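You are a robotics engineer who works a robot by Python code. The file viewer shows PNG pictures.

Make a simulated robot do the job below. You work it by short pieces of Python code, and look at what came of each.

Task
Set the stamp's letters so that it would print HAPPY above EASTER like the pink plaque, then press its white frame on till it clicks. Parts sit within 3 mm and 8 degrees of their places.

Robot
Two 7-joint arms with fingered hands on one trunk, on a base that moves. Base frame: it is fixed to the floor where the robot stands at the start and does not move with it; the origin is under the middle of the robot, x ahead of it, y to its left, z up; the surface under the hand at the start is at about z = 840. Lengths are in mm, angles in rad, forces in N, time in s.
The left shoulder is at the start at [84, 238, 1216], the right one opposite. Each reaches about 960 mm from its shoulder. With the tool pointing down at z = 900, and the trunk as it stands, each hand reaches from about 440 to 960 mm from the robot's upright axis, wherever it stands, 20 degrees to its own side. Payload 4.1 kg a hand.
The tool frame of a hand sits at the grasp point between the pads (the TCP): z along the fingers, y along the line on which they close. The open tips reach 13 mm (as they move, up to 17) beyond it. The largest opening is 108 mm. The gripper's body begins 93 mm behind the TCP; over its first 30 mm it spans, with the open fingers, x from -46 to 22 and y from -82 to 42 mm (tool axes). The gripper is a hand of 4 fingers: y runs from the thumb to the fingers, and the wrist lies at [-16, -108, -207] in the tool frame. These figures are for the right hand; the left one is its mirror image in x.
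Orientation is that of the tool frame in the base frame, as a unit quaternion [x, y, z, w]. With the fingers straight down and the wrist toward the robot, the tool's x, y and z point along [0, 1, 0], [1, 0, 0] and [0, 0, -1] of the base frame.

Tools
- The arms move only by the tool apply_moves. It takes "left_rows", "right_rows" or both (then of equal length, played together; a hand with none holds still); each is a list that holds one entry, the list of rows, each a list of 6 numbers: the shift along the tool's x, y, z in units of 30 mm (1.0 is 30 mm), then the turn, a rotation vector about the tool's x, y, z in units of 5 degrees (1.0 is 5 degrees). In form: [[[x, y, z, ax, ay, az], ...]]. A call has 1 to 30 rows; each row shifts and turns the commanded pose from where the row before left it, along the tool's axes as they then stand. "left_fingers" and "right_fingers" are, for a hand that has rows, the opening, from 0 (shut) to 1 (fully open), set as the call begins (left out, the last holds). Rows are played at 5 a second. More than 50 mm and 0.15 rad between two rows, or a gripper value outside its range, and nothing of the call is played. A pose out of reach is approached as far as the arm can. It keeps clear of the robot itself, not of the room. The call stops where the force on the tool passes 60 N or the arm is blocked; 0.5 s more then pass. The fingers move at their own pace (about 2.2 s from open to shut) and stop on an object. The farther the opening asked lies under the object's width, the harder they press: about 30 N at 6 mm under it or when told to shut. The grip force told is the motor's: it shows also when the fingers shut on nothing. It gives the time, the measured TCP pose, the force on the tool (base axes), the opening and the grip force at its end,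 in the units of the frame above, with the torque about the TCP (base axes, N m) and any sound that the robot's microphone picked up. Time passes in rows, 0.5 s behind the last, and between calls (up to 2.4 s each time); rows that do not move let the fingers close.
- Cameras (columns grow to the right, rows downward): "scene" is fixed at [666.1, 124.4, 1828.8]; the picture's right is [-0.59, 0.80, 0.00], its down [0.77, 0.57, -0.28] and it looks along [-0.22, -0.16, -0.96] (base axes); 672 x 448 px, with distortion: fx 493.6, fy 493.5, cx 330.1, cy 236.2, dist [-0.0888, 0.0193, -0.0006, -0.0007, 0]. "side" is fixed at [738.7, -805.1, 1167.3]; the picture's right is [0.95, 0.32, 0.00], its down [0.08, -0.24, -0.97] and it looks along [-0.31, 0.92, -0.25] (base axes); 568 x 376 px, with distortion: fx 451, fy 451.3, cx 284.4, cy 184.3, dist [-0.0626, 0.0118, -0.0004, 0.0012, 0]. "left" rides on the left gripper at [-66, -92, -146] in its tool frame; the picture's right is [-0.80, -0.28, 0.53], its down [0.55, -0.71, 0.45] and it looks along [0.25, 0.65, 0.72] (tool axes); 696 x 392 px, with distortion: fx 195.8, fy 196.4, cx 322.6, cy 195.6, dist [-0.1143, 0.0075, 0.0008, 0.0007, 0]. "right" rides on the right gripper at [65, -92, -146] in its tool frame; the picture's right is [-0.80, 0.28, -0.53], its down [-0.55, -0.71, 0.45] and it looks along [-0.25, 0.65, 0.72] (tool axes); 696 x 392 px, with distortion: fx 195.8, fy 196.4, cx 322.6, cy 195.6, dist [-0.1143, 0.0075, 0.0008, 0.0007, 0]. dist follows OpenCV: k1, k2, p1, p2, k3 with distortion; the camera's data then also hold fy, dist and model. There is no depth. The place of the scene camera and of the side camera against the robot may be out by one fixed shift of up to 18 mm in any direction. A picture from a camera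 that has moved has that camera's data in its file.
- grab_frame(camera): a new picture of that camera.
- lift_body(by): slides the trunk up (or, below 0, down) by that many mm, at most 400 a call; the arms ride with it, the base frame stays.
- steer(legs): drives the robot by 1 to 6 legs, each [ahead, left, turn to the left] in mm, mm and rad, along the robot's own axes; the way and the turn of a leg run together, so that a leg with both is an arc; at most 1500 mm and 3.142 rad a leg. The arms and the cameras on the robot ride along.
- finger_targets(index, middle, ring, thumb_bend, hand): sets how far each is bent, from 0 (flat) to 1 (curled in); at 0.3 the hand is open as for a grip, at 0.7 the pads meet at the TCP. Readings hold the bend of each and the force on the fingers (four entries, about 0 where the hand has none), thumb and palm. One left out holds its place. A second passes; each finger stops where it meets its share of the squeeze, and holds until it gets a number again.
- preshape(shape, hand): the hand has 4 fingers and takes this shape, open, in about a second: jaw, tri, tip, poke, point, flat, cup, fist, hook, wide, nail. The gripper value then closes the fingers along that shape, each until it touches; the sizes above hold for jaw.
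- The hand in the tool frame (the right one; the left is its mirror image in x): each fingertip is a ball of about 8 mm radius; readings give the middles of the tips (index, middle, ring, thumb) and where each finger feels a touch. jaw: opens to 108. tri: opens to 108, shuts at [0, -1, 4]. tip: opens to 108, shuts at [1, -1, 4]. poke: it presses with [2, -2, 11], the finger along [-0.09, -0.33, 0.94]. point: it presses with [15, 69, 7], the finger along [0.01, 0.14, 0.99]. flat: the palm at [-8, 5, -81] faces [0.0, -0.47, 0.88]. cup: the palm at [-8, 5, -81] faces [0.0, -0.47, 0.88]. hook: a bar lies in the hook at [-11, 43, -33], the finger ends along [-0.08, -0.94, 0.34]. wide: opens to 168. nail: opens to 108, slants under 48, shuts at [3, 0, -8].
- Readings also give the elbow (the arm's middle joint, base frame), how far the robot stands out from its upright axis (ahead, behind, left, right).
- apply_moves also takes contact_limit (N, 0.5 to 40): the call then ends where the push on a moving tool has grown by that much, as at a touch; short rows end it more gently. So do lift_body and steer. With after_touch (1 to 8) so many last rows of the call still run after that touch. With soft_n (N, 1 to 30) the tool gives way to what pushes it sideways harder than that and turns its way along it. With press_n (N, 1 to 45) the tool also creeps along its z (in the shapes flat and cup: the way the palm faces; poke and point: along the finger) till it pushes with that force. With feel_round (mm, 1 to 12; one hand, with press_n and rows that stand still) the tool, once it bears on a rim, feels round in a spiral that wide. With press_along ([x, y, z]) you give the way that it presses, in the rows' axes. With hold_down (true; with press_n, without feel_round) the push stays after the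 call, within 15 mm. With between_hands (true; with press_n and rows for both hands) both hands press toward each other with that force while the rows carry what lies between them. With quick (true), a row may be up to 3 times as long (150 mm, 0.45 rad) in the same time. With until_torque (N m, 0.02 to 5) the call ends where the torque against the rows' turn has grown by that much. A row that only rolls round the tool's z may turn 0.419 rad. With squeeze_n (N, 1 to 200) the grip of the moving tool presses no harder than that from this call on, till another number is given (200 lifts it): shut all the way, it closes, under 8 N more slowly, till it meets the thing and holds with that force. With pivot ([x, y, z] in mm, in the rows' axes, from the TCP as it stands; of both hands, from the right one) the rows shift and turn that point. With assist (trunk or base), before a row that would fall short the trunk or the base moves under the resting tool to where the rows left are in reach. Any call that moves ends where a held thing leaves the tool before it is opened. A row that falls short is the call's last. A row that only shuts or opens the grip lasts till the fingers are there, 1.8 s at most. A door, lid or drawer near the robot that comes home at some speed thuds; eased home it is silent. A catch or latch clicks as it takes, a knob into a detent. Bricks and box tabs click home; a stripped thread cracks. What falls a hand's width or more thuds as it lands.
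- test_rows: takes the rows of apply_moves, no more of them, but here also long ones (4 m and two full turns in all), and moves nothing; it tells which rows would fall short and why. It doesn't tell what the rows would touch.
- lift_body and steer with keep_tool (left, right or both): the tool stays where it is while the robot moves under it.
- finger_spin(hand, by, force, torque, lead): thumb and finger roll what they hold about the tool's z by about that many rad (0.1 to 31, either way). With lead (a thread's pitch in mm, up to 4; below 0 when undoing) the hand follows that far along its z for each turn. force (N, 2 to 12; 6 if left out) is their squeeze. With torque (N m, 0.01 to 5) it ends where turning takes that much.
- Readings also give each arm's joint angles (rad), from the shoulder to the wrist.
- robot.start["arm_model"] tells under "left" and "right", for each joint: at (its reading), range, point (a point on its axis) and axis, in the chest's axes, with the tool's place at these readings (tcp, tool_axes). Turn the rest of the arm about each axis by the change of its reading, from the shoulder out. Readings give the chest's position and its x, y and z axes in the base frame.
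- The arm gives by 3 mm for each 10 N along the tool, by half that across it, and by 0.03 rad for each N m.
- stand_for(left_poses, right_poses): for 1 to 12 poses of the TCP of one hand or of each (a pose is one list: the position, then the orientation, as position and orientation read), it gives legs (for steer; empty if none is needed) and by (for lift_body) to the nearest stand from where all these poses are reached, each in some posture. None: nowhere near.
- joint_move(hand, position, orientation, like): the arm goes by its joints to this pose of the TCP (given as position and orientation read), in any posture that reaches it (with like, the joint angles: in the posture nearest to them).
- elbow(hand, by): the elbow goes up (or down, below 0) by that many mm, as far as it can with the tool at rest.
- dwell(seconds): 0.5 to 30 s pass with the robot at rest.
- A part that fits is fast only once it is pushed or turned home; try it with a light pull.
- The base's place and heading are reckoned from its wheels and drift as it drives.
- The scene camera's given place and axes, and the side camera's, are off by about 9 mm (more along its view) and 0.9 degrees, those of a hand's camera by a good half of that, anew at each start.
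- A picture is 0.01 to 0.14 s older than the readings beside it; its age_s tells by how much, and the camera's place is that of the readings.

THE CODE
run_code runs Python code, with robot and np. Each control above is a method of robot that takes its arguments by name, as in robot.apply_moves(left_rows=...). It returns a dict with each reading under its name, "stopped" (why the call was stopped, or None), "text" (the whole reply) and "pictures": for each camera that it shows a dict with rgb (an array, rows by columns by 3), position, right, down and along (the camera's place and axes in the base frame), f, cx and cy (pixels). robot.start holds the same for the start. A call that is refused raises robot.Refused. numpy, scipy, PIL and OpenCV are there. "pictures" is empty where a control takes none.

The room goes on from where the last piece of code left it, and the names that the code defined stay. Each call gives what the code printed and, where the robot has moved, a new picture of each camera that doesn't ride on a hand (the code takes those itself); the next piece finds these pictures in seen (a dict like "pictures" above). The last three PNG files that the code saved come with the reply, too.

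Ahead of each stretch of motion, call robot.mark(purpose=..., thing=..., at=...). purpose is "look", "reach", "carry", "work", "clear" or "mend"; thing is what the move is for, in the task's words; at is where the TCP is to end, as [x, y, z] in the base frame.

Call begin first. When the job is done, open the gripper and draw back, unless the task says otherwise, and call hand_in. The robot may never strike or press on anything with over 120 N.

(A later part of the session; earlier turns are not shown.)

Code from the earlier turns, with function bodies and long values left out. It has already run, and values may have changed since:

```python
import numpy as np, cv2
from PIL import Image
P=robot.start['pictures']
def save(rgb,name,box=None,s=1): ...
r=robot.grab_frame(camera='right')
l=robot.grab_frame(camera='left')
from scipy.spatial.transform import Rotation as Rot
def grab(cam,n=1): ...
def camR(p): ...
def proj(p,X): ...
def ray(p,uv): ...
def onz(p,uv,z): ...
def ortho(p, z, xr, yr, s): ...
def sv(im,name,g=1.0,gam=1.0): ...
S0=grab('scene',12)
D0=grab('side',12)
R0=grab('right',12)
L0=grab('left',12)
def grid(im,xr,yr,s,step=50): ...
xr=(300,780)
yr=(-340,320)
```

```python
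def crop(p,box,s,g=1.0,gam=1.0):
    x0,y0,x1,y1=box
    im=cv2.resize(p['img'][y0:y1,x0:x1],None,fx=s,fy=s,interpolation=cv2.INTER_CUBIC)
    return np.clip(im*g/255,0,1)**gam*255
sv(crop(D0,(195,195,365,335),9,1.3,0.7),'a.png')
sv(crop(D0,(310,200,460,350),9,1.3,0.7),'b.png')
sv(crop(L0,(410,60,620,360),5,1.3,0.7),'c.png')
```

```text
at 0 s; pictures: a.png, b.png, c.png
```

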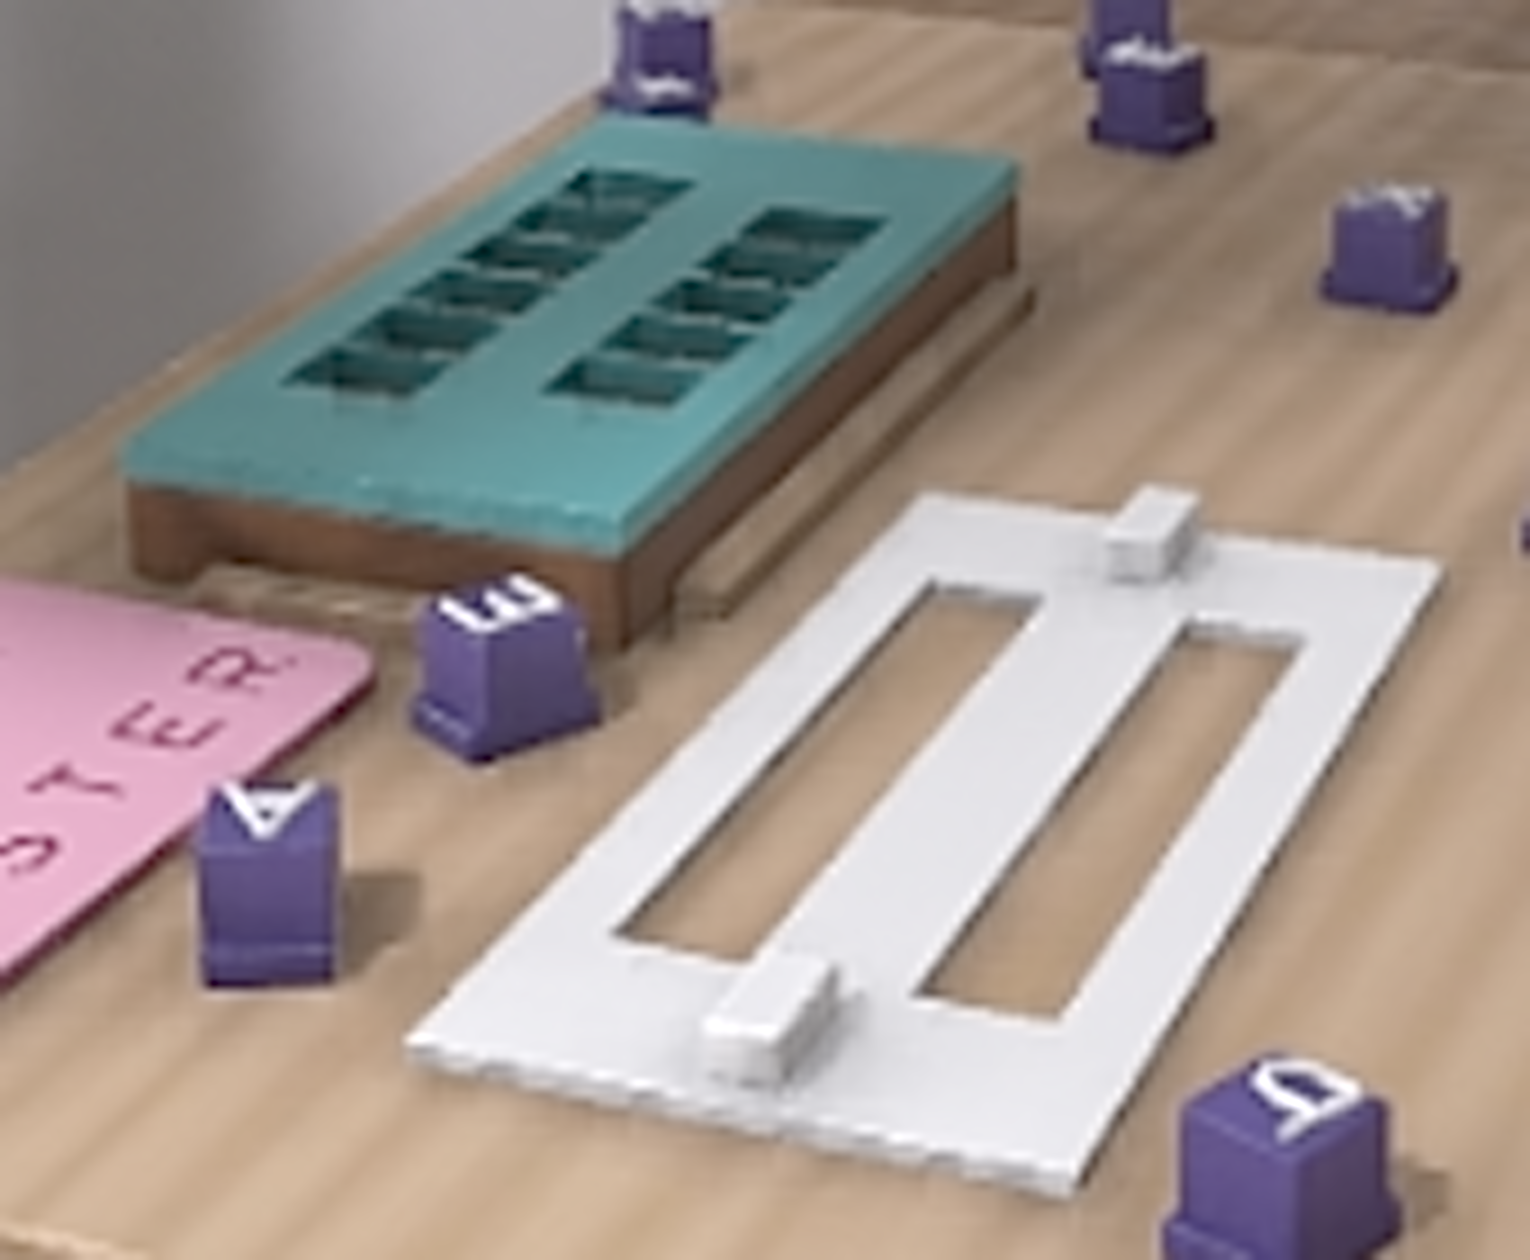

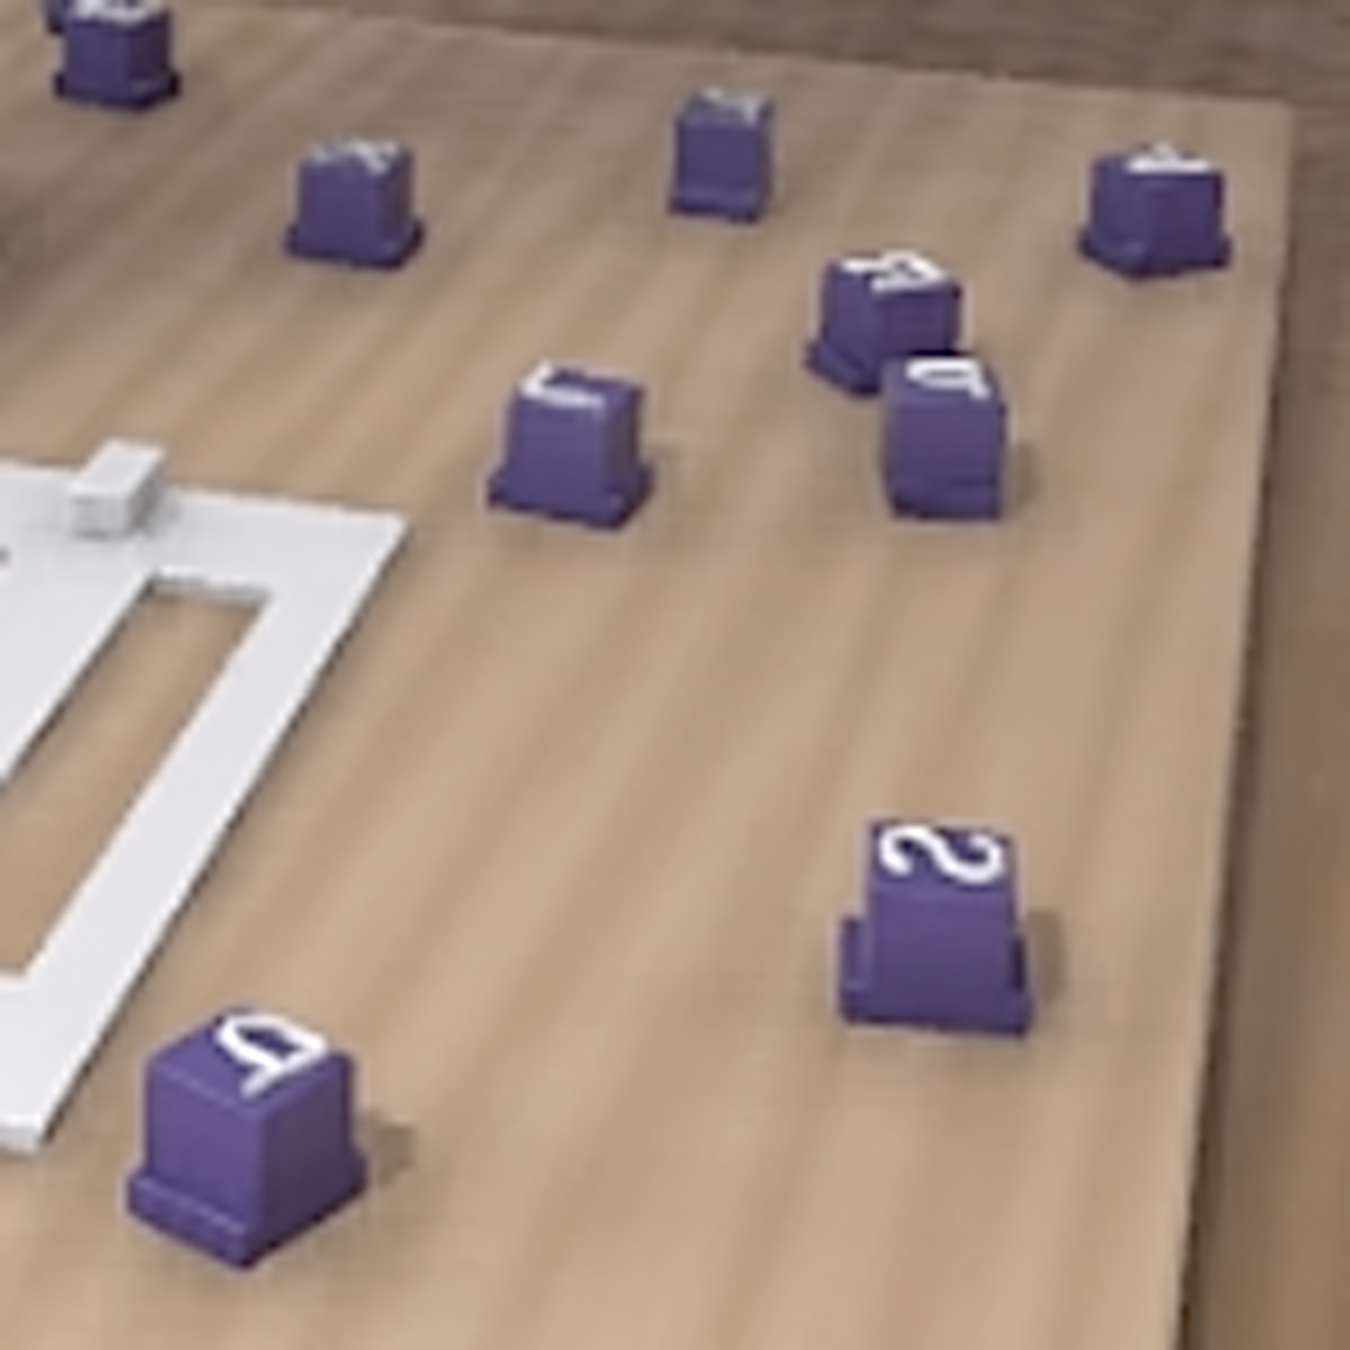

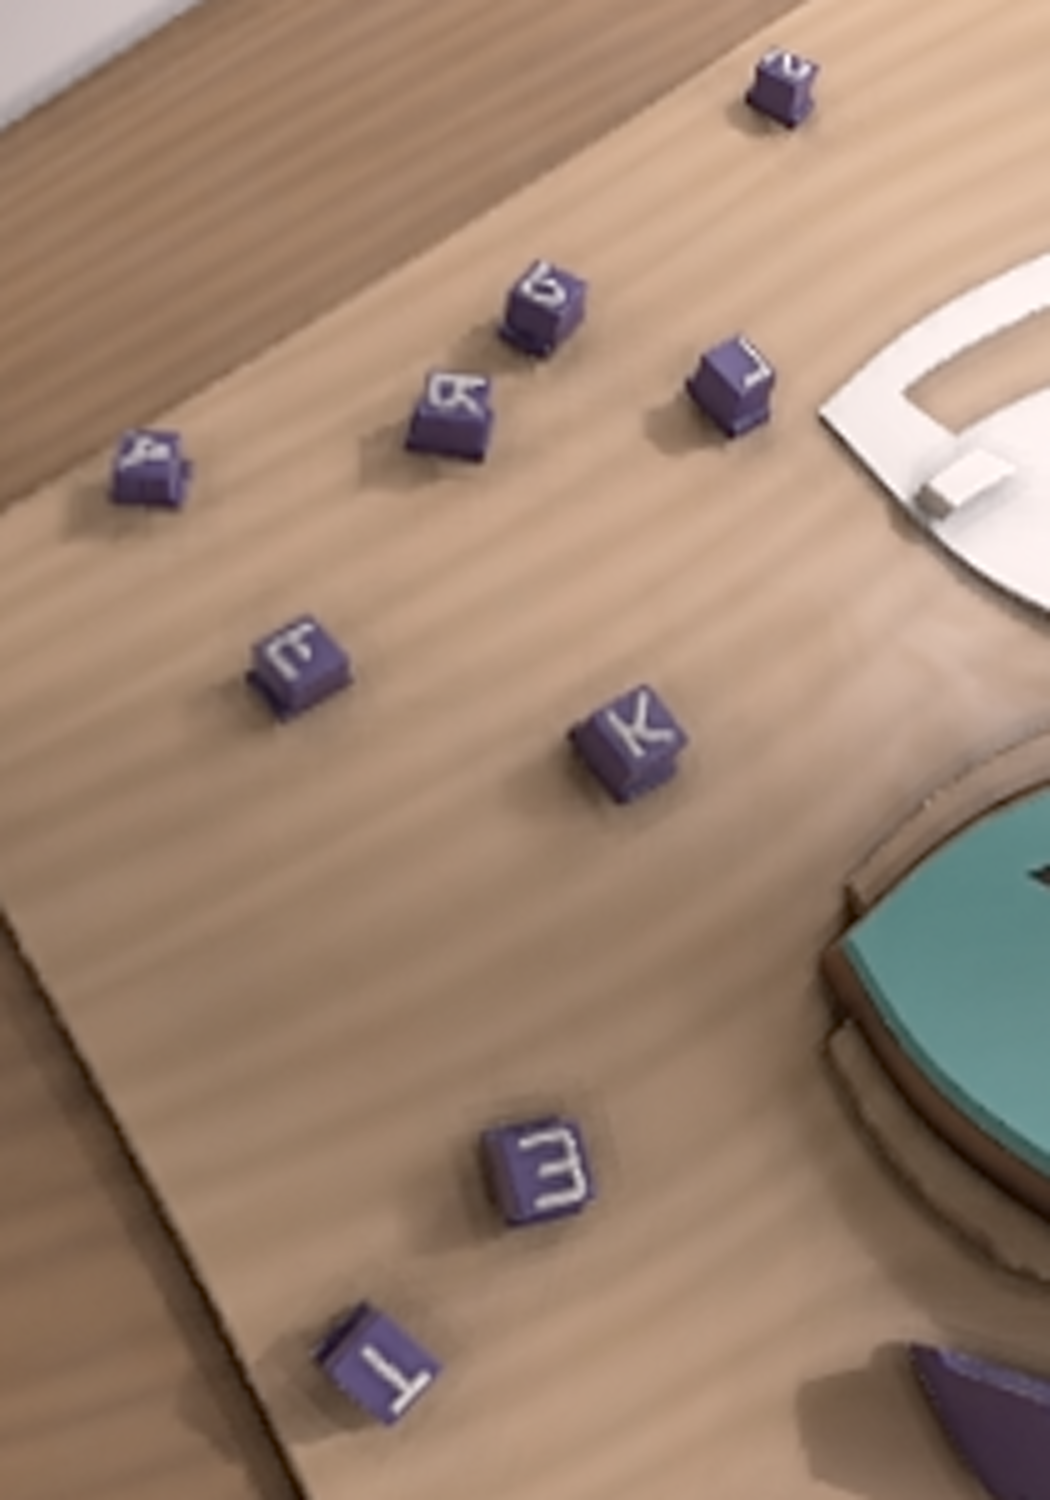

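```python
from scipy.optimize import least_squares
from scipy.ndimage import map_coordinates, gaussian_filter
PAR={}; SIG={}; PRI={}
def addp(k,v,s): PAR[k]=float(v); PRI[k]=float(v); SIG[k]=float(s)
for c,(sp,sr) in dict(scene=(12,.6),side=(12,.6),left=(3.5,.35),right=(3.5,.35)).items():
    for i in range(3): addp(f'{c}_t{i}',0,sp); addp(f'{c}_r{i}',0,sr)
for k,v,s in [('sx',455,50),('sy',-75,50),('sa',-3,10),('sz',880,30),('sL',216,20),('sW',100,20),('pp',24,5),('pa',27,5),('pb',21,5),('pr',24,5),
              ('fx',580,50),('fy',-215,50),('fa',-3,10),('fz',858,30),('fL',216,20),('fW',100,20),('gl',141,20),('gw',21,5),('gr',24,5),('ft',3,1),
              ('ky',92,5),('kl',24,4),('kw',12,3),('kh',10,3)]: addp(k,v,s)
def cor(p,q=None):
    q=q or PAR; c=p['name']; R=camR(p)
    Rn=Rot.from_rotvec(np.radians([q[f'{c}_r{i}'] for i in range(3)])).as_matrix()@R
    o=dict(p); o['position']=p['position']+np.array([q[f'{c}_t{i}'] for i in range(3)])@R
    o['right'],o['down'],o['along']=Rn
    return o
def loc(cx,cy,a,z,pts):
    a=np.radians(a); pts=np.asarray(pts,float)
    zz=z+(pts[...,2] if pts.shape[-1]==3 else 0*pts[...,0])
    return np.stack([cx+np.cos(a)*pts[...,0]-np.sin(a)*pts[...,1],cy+np.sin(a)*pts[...,0]+np.cos(a)*pts[...,1],zz],-1)
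def rect(x,y,w,l): return np.array([[x+w/2,y+l/2],[x+w/2,y-l/2],[x-w/2,y-l/2],[x-w/2,y+l/2]])
def stampC(q): return loc(q['sx'],q['sy'],q['sa'],q['sz'],rect(0,0,q['sW'],q['sL']))
def frameC(q): return loc(q['fx'],q['fy'],q['fa'],q['fz'],rect(0,0,q['fW'],q['fL']))
def slotC(q,s): return loc(q['fx'],q['fy'],q['fa'],q['fz'],rect(s*q['gr'],0,q['gw'],q['gl']))
def o2p(p,uv): uv=np.array(uv,float); return proj(p,np.c_[780-uv[:,1]/2.4,320-uv[:,0]/2.4,np.full(len(uv),862.)])
def c2p(uv,x0,y0,s): return (np.array(uv,float)+.5)/s-.5+[x0,y0]
obs=[(S0,frameC,[0,1,2,3],o2p(S0,[(1025,378),(1545,405),(1532,645),(1012,618)])),
(S0,stampC,[0,1,2,3],o2p(S0,[(689,673),(1224,701),(1212,947),(677,919)])),
(S0,lambda q:slotC(q,1),[0,1,2,3],o2p(S0,[(1115,421),(1452,438),(1449,489),(1112,471)])),
(S0,lambda q:slotC(q,-1),[0,1,2,3],o2p(S0,[(1109,535),(1446,553),(1443,604),(1106,586)])),
(R0,frameC,[0,1,2,3],o2p(R0,[(1026,340),(1548,367),(1536,607),(1015,581)])),
(R0,stampC,[0,1,2,3],o2p(R0,[(664,632),(1210,658),(1198,912),(653,886)])),
(L0,frameC,[0,3],o2p(L0,[(1055,355),(1041,596)])),
(L0,stampC,[0],o2p(L0,[(747,645)])),
(D0,frameC,[0,1,2,3],c2p([(1443,565),(1075,1168),(405,1040),(920,492)],195,195,9)),
(D0,stampC,[0,1,2,3],c2p([(1020,160),(622,520),(120,450),(605,120)],195,195,9))]
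def solve(resf,keys,loss='linear',prior=True):
    x0=np.array([PAR[k] for k in keys])
    def f(x):
        q=dict(PAR); q.update(zip(keys,x))
        return np.r_[resf(q),[(q[k]-PRI[k])/SIG[k] for k in keys]]
    r=least_squares(f,x0,loss=loss,x_scale='jac')
    PAR.update(zip(keys,map(float,r.x)))
    try: sd=np.sqrt(np.diag(np.linalg.inv(r.jac.T@r.jac)))
    except: sd=np.zeros(len(keys))
    return r,dict(zip(keys,sd))
def res0(q): return np.concatenate([(proj(cor(p,q),fn(q)[ix])-uv).ravel()/.4 for p,fn,ix,uv in obs])
r,sd=solve(res0,list(PAR))
print(np.round(res0(PAR)*.4,1))
for k in PAR: print(k,round(PAR[k],2),round(sd[k],2),end=' | ')
xr=(340,800); yr=(-390,240)
sv(grid(ortho(cor(S0),PAR['fz']+19,xr,yr,2.5),xr,yr,2.5),'a.png',1.3,.8)
```

```text
[-0.   0.2 -0.1 -0.1  0.  -0.3  0.1 -0.  -0.3 -0.2 -0.   0.1  0.2 -0.
 -0.  -0.2 -0.1  0.2  0.1  0.   0.   0.  -0.   0.   0.   0.1  0.1  0.1
 -0.   0.1 -0.   0.1  0.   0.3  0.  -0.1 -0.   0.  -0.   0.3 -0.1 -0.1
  0.1 -0.   0.2 -0.2 -0.1 -0.3 -0.1  0.   0.  -0.1 -0.   0.1 -0.2 -0.2
 -0.   0.3  0.1 -0.2  0.3  0.1 -0.1  0.3 -0.   0.2 -0.1 -0.2  0.  -0.1]
scene_t0 -10.47 6.76 | scene_r0 0.09 0.39 | scene_t1 2.7 6.98 | scene_r1 0.14 0.39 | scene_t2 5.84 5.98 | scene_r2 0.11 0.24 | side_t0 9.81 4.41 | side_r0 -0.31 0.17 | side_t1 4.17 4.56 | side_r1 -0.02 0.25 | side_t2 11.06 7.33 | side_r2 -0.76 0.23 | left_t0 -2.75 2.94 | left_r0 0.08 0.29 | left_t1 0.73 2.97 | left_r1 0.13 0.28 | left_t2 0.49 2.82 | left_r2 0.13 0.29 | right_t0 2.02 2.86 | right_r0 0.35 0.28 | right_t1 2.85 2.83 | right_r1 0.01 0.24 | right_t2 -0.42 2.72 | right_r2 0.0 0.26 | sx 459.9 2.99 | sy -78.15 2.83 | sa -2.86 0.24 | sz 888.84 4.54 | sL 214.72 1.93 | sW 99.51 0.99 | pp 24.0 5.0 | pa 27.0 5.0 | pb 21.0 5.0 | pr 24.0 5.0 | fx 577.95 2.91 | fy -217.72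 3.33 | fa -2.93 0.25 | fz 866.2 4.67 | fL 215.13 2.04 | fW 99.51 0.97 | gl 139.08 1.42 | gw 20.95 0.6 | gr 23.67 0.36 | ft 3.0 1.0 | ky 92.0 5.0 | kl 24.0 4.0 | kw 12.0 3.0 | kh 10.0 3.0 |
at 0 s; pictures: a.png
```

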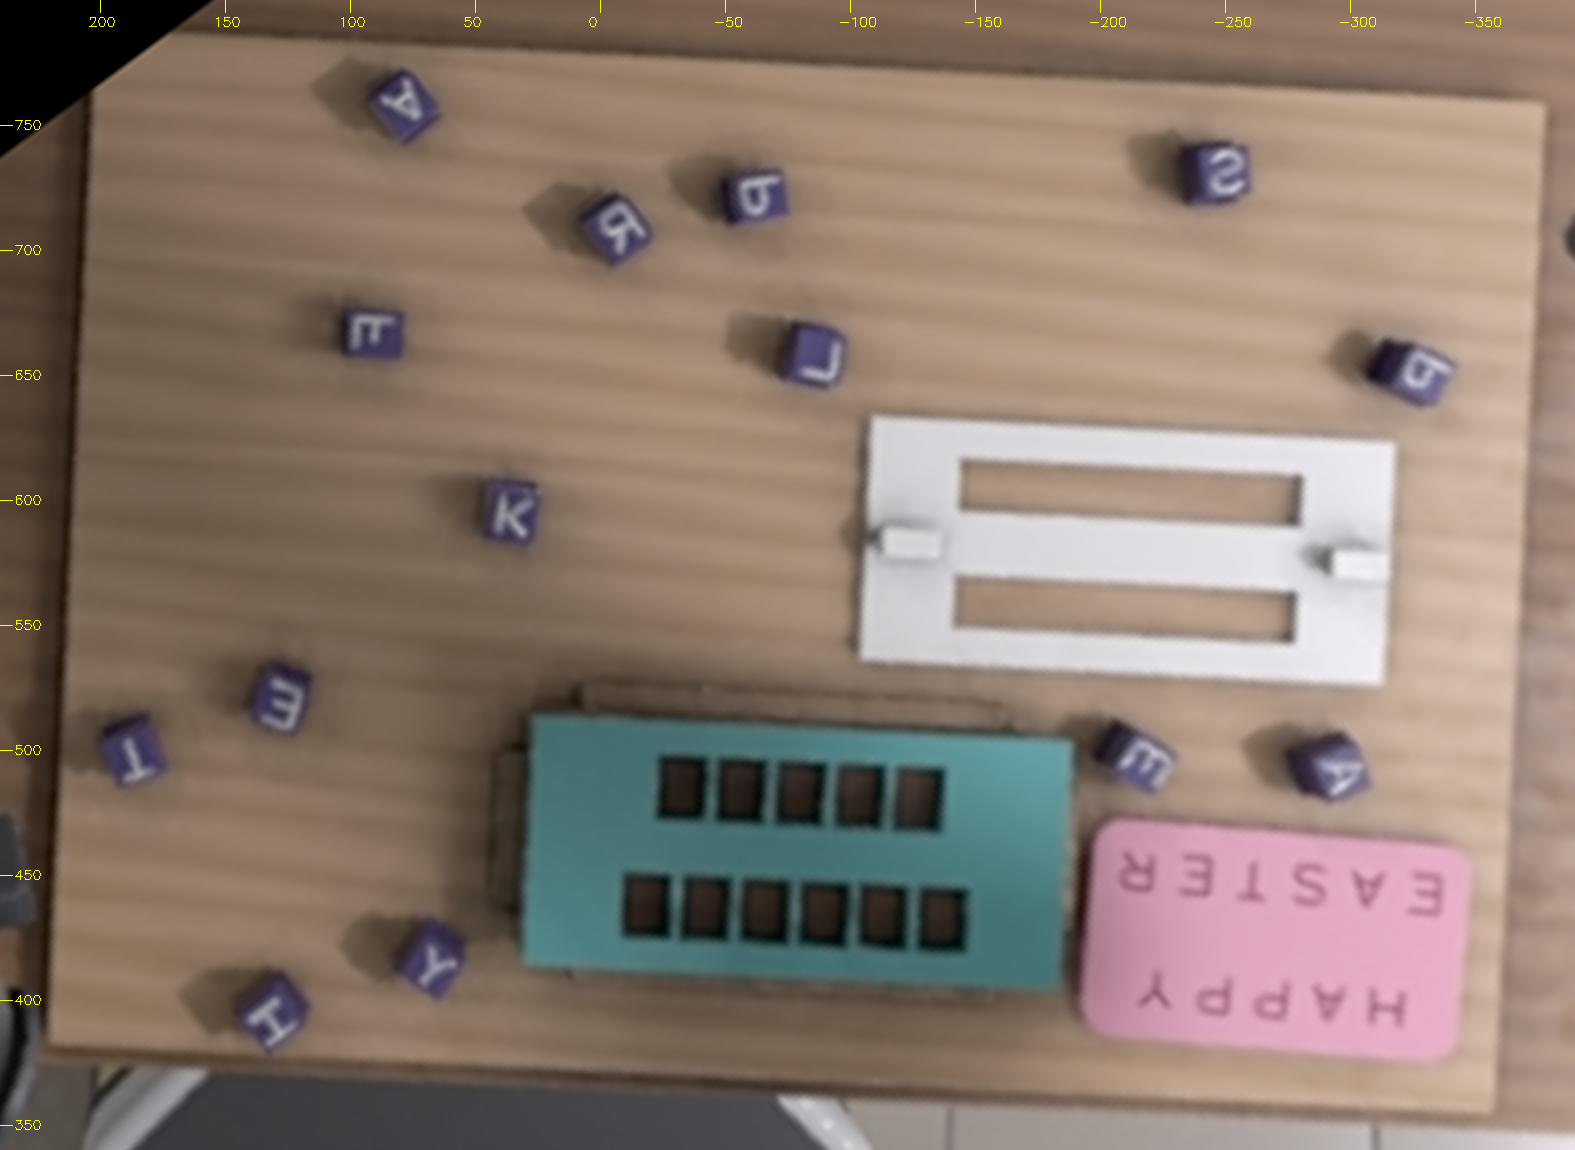

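```python
T0=dict(A1=(758.8,78.8,-143),R=(708,-7,36),P1=(722,-63,97),S=(731,-249,3),P2=(650,-328,68),F=(667,91,88),L=(658,-86,-8),K=(595,35,177),
        E1=(520,127,-15),T=(499,187,-165),Y=(416,67,-140),H=(394,131,35),E2=(496,-217,57),A2=(492,-295,-157))
for k,(x,y,a) in T0.items(): addp(k+'_x',x,10); addp(k+'_y',y,10); addp(k+'_a',a,10)
for k,v,s in [('tw',19,3),('tl',20,3),('tf',25.5,3),('th',20,4),('tfh',5,2),('st',5,2)]: addp(k,v,s)
PAR['pp']=23.6;PAR['pa']=26.5;PAR['pb']=20;PAR['pr']=23.6;PAR['ky']=89;PAR['kl']=23
BE=[(0,1),(1,2),(2,3),(3,0),(4,5),(5,6),(6,7),(7,4),(0,4),(1,5),(2,6),(3,7)]
def box(x,y,w,l,z0,z1):
    r=rect(x,y,w,l); return np.r_[np.c_[r,np.full(4,z1)],np.c_[r,np.full(4,z0)]]
def tileL(q): return np.r_[box(0,0,q['tl'],q['tw'],0,q['th']),box(0,0,q['tf'],q['tw'],0,q['tfh'])]
PK=[(1,i-2) for i in range(5)]+[(-1,i-2.5) for i in range(6)]
def verts(name,q):
    if name=='stamp': return loc(q['sx'],q['sy'],q['sa'],q['sz'],box(0,0,q['sW'],q['sL'],-q['st'],0))
    if name=='pockets': return loc(q['sx'],q['sy'],q['sa'],q['sz'],np.concatenate([rect(r*q['pr'],i*q['pp'],q['pa'],q['pb']) for r,i in PK]))
    if name=='frame': return loc(q['fx'],q['fy'],q['fa'],q['fz'],box(0,0,q['fW'],q['fL'],-q['ft'],0))
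    if name=='slots': return loc(q['fx'],q['fy'],q['fa'],q['fz'],np.r_[box(q['gr'],0,q['gw'],q['gl'],-q['ft'],0),box(-q['gr'],0,q['gw'],q['gl'],-q['ft'],0)])
    return loc(q[name+'_x'],q[name+'_y'],q[name+'_a'],q['fz']-q['ft'],tileL(q))
def hull_edges(uv,off=0):
    h=cv2.convexHull(uv.astype(np.float32),returnPoints=False)[:,0]
    return [(h[i]+off,h[(i+1)%len(h)]+off) for i in range(len(h))], uv[h].astype(np.float32)
def inside(poly,pts): return np.array([cv2.pointPolygonTest(poly,(float(a),float(b)),True) for a,b in pts])
def valid(pc,X,rmax=1.45):
    c=(X-pc['position'])@camR(pc).T; uv=proj(pc,X); h,w=pc['img'].shape[:2]
    return (c[:,2]>20)&(np.hypot(c[:,0],c[:,1])<rmax*c[:,2])&(uv[:,0]>4)&(uv[:,0]<w-5)&(uv[:,1]>4)&(uv[:,1]<h-5)
def pin(pc,X):
    c=(X-pc['position'])@camR(pc).T; return c[:,:2]/c[:,2:]*pc['f']
CH=dict(stamp=(-1,1,0),pockets=(0,-1,0),frame=(0,0,1),slots=(0,0,-1),tile=(-1,0,.45))
def samples(pc,name,V):
    uv=pin(pc,V); out=[]
    def add(E,cen,test=None,marg=1.2):
        for i,j in E:
            L=np.linalg.norm(uv[i]-uv[j]); n=int(L/1.5)
            if L<2*marg+.5: continue
            t=np.linspace(marg/L,1-marg/L,min(max(n,1),25)) if n>1 else np.array([.5])
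            X=V[i]+t[:,None]*(V[j]-V[i]); ok=valid(pc,X)
            if test is not None: ok&=test(pin(pc,X))
            if not ok.any(): continue
            t=t[ok]; X=X[ok]; a=proj(pc,X); d=proj(pc,X+(V[j]-V[i])*1e-3)-a; d/=np.linalg.norm(d,axis=1,keepdims=True)
            nn=np.c_[d[:,1],-d[:,0]]
            e=uv[j]-uv[i]; nn*=np.sign(np.dot([e[1],-e[0]],uv[i]-cen))
            for k in range(len(t)): out.append((i,j,t[k],*a[k],*nn[k]))
    if name in('stamp','frame'):
        E,_=hull_edges(uv); add(E,uv.mean(0),marg=2)
    elif name=='pockets':
        for k in range(11):
            if k not in pc.get('full',()): add([(4*k+i,4*k+(i+1)%4) for i in range(4)],uv[4*k:4*k+4].mean(0),marg=2)
    elif name=='slots':
        for o in(0,8):
            for a,b in((0,4),(4,0)):
                poly=uv[o+b:o+b+4].astype(np.float32)
                add([(o+a+i,o+a+(i+1)%4) for i in range(4)],uv[o+a:o+a+4].mean(0),lambda p:inside(poly,p)>0,marg=2)
    else:
        E1,p1=hull_edges(uv[:8]); E2,p2=hull_edges(uv[8:],8)
        add(E1,uv[:8].mean(0),lambda p:inside(p2,p)<-.3); add(E2,uv[8:].mean(0),lambda p:inside(p1,p)<.05)
    return np.array(out).reshape(-1,7)
def measure(p,name,rng=2.0,V=None,pc=None,ch=None,thr=3.):
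    pc=pc or cor(p); V=verts(name,PAR) if V is None else V
    s=samples(pc,name,V)
    if len(s)==0: return None
    ch=ch or CH.get(name,CH['tile'])
    key=('ch',ch)
    if key not in p: p[key]=gaussian_filter(p['img']@np.array(ch,float),.5)
    d=np.arange(-rng-1,rng+1.01,.25)
    pts=s[:,None,3:5]+d[None,:,None]*s[:,None,5:7]
    pr=map_coordinates(p[key],[pts[...,1],pts[...,0]],order=3,mode='nearest')
    g=(pr[:,:-4]-pr[:,4:]); dd=d[2:-2]
    k=g.argmax(1); ok=(k>0)&(k<len(dd)-1)&(g.max(1)>thr)
    if 'mask' in p: ok&=p['mask'][s[:,4].round().astype(int),s[:,3].round().astype(int)]==0
    k=np.clip(k,1,len(dd)-2); ii=np.arange(len(s))
    a,b,c=g[ii,k-1],g[ii,k],g[ii,k+1]; off=dd[k]+.25*.5*(a-c)/np.minimum(a-2*b+c,-1e-6)
    s=s.copy(); s[:,3:5]+=off[:,None]*s[:,5:7]
    return s[ok] if ok.any() else None
def mres(pc,V,s):
    i=s[:,0].astype(int); j=s[:,1].astype(int); X=V[i]+s[:,2:3]*(V[j]-V[i])
    return ((proj(pc,X)-s[:,3:5])*s[:,5:7]).sum(1)
def soft(r,c=.5): return np.sign(r)*c*np.sqrt(np.log1p((r/c)**2))
VIEWS=[]  # (picture, names)
EXTRA=[]
def fit(keys,views=None,rng=2.0,it=2,sig=.6):
    views=views or VIEWS
    for _ in range(it):
        M=[(p,[(n,measure(p,n,rng)) for n in names]) for p,names in views]
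        M=[(p,[(n,s) for n,s in m if s is not None]) for p,m in M]
        def res(q):
            Vs={}; o=[]
            for p,m in M:
                pc=cor(p,q)
                for n,s in m:
                    if n not in Vs: Vs[n]=verts(n,q)
                    o.append(soft(mres(pc,Vs[n],s))/sig)
            return np.concatenate(o+[e(q) for e in EXTRA])
        r,sd=solve(res,keys)
    return M,sd
def draw(p,names,box_,s,M=None,g=1.3,gam=.75):
    im=crop(p,box_,s,g,gam).astype(np.uint8).copy(); pc=cor(p)
    for n in names:
        sm=samples(pc,n,verts(n,PAR))
        for u in sm[:,3:5]:
            cv2.circle(im,tuple(((u-box_[:2]+.5)*s-.5).round().astype(int).tolist()),1,(0,255,0),-1)
    return im
TL=list(T0); ST=['stamp','pockets','frame','slots']
VIEWS=[(S0,ST+TL),(D0,['stamp','frame','slots']+[t for t in TL if t not in('Y','H','T','R')]),(R0,ST+[t for t in TL if t not in('T','Y','H')]),(L0,ST+['A1','R','P1','S','F','L','K','E1','T'])]
import time; t=time.time()
M,sd=fit([k for k in PAR if k[0]!='k'],rng=2.5,it=2); M,sd=fit([k for k in PAR if k[0]!='k'],rng=1.5,it=2)
print(time.time()-t)
for k in sd: print(k,round(PAR[k],2),round(sd[k],2),end=' | ')
sv(draw(S0,VIEWS[0][1],(140,160,440,420),5),'a.png'); sv(draw(D0,VIEWS[1][1],(195,185,460,350),6),'b.png'); sv(draw(R0,VIEWS[2][1],(40,130,310,390),5),'c.png')
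```

```text
146.84299778938293
scene_t0 -13.83 3.63 | scene_r0 -0.32 0.21 | scene_t1 8.62 3.93 | scene_r1 -0.05 0.19 | scene_t2 5.46 4.7 | scene_r2 0.21 0.19 | side_t0 9.48 3.3 | side_r0 -0.14 0.05 | side_t1 2.34 3.27 | side_r1 0.1 0.19 | side_t2 15.05 5.47 | side_r2 -0.41 0.08 | left_t0 -4.49 2.31 | left_r0 0.45 0.18 | left_t1 -0.68 2.44 | left_r1 -0.18 0.2 | left_t2 1.05 2.33 | left_r2 0.07 0.18 | right_t0 0.67 2.34 | right_r0 0.55 0.18 | right_t1 2.41 2.22 | right_r1 -0.05 0.18 | right_t2 0.42 2.26 | right_r2 0.16 0.16 | sx 458.71 2.01 | sy -79.02 1.89 | sa -2.78 0.21 | sz 889.39 3.65 | sL 213.88 1.54 | sW 98.61 0.77 | pp 23.68 0.18 | pa 25.7 0.27 | pb 19.15 0.2 | pr 23.87 0.2 | fx 576.65 1.95 | fy -218.32 2.26 | fa -2.79 0.21 | fz 866.87 3.77 | fL 213.63 1.55 | fW 98.74 0.73 | gl 140.92 1.05 | gw 22.6 0.22 | gr 23.79 0.18 | ft 3.03 0.21 | A1_x 758.05 2.32 | A1_y 77.62 2.07 | A1_a -140.54 1.29 | R_x 708.05 2.1 | R_y -8.29 1.89 | R_a 35.21 1.16 | P1_x 721.49 2.15 | P1_y -65.01 1.92 | P1_a 100.12 1.12 | S_x 731.31 2.3 | S_y -250.24 2.47 | S_a 5.18 1.03 | P2_x 649.95 2.19 | P2_y -330.97 2.83 | P2_a 64.24 1.21 | F_x 665.84 2.01 | F_y 89.96 2.02 | F_a 87.59 1.01 | L_x 657.17 1.96 | L_y -87.93 1.89 | L_a -11.53 1.42 | K_x 593.38 1.86 | K_y 34.14 1.88 | K_a 172.54 0.85 | E1_x 517.74 1.96 | E1_y 128.93 2.15 | E1_a -20.36 1.21 | T_x 495.79 2.07 | T_y 186.51 2.39 | T_a -159.22 0.97 | Y_x 411.67 2.25 | Y_y 65.13 2.08 | Y_a -135.61 3.37 | H_x 391.13 2.38 | H_y 130.14 2.29 | H_a 44.44 3.22 | E2_x 493.61 2.03 | E2_y -218.91 2.28 | E2_a 57.89 1.43 | A2_x 489.33 2.14 | A2_y -297.66 2.66 | A2_a -160.77 1.69 | tw 20.26 0.19 | tl 19.07 0.24 | tf 25.72 0.23 | th 20.59 0.24 | tfh 5.2 0.32 | st 6.4 0.34 |
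at 0 s; pictures: a.png, b.png, c.png
```

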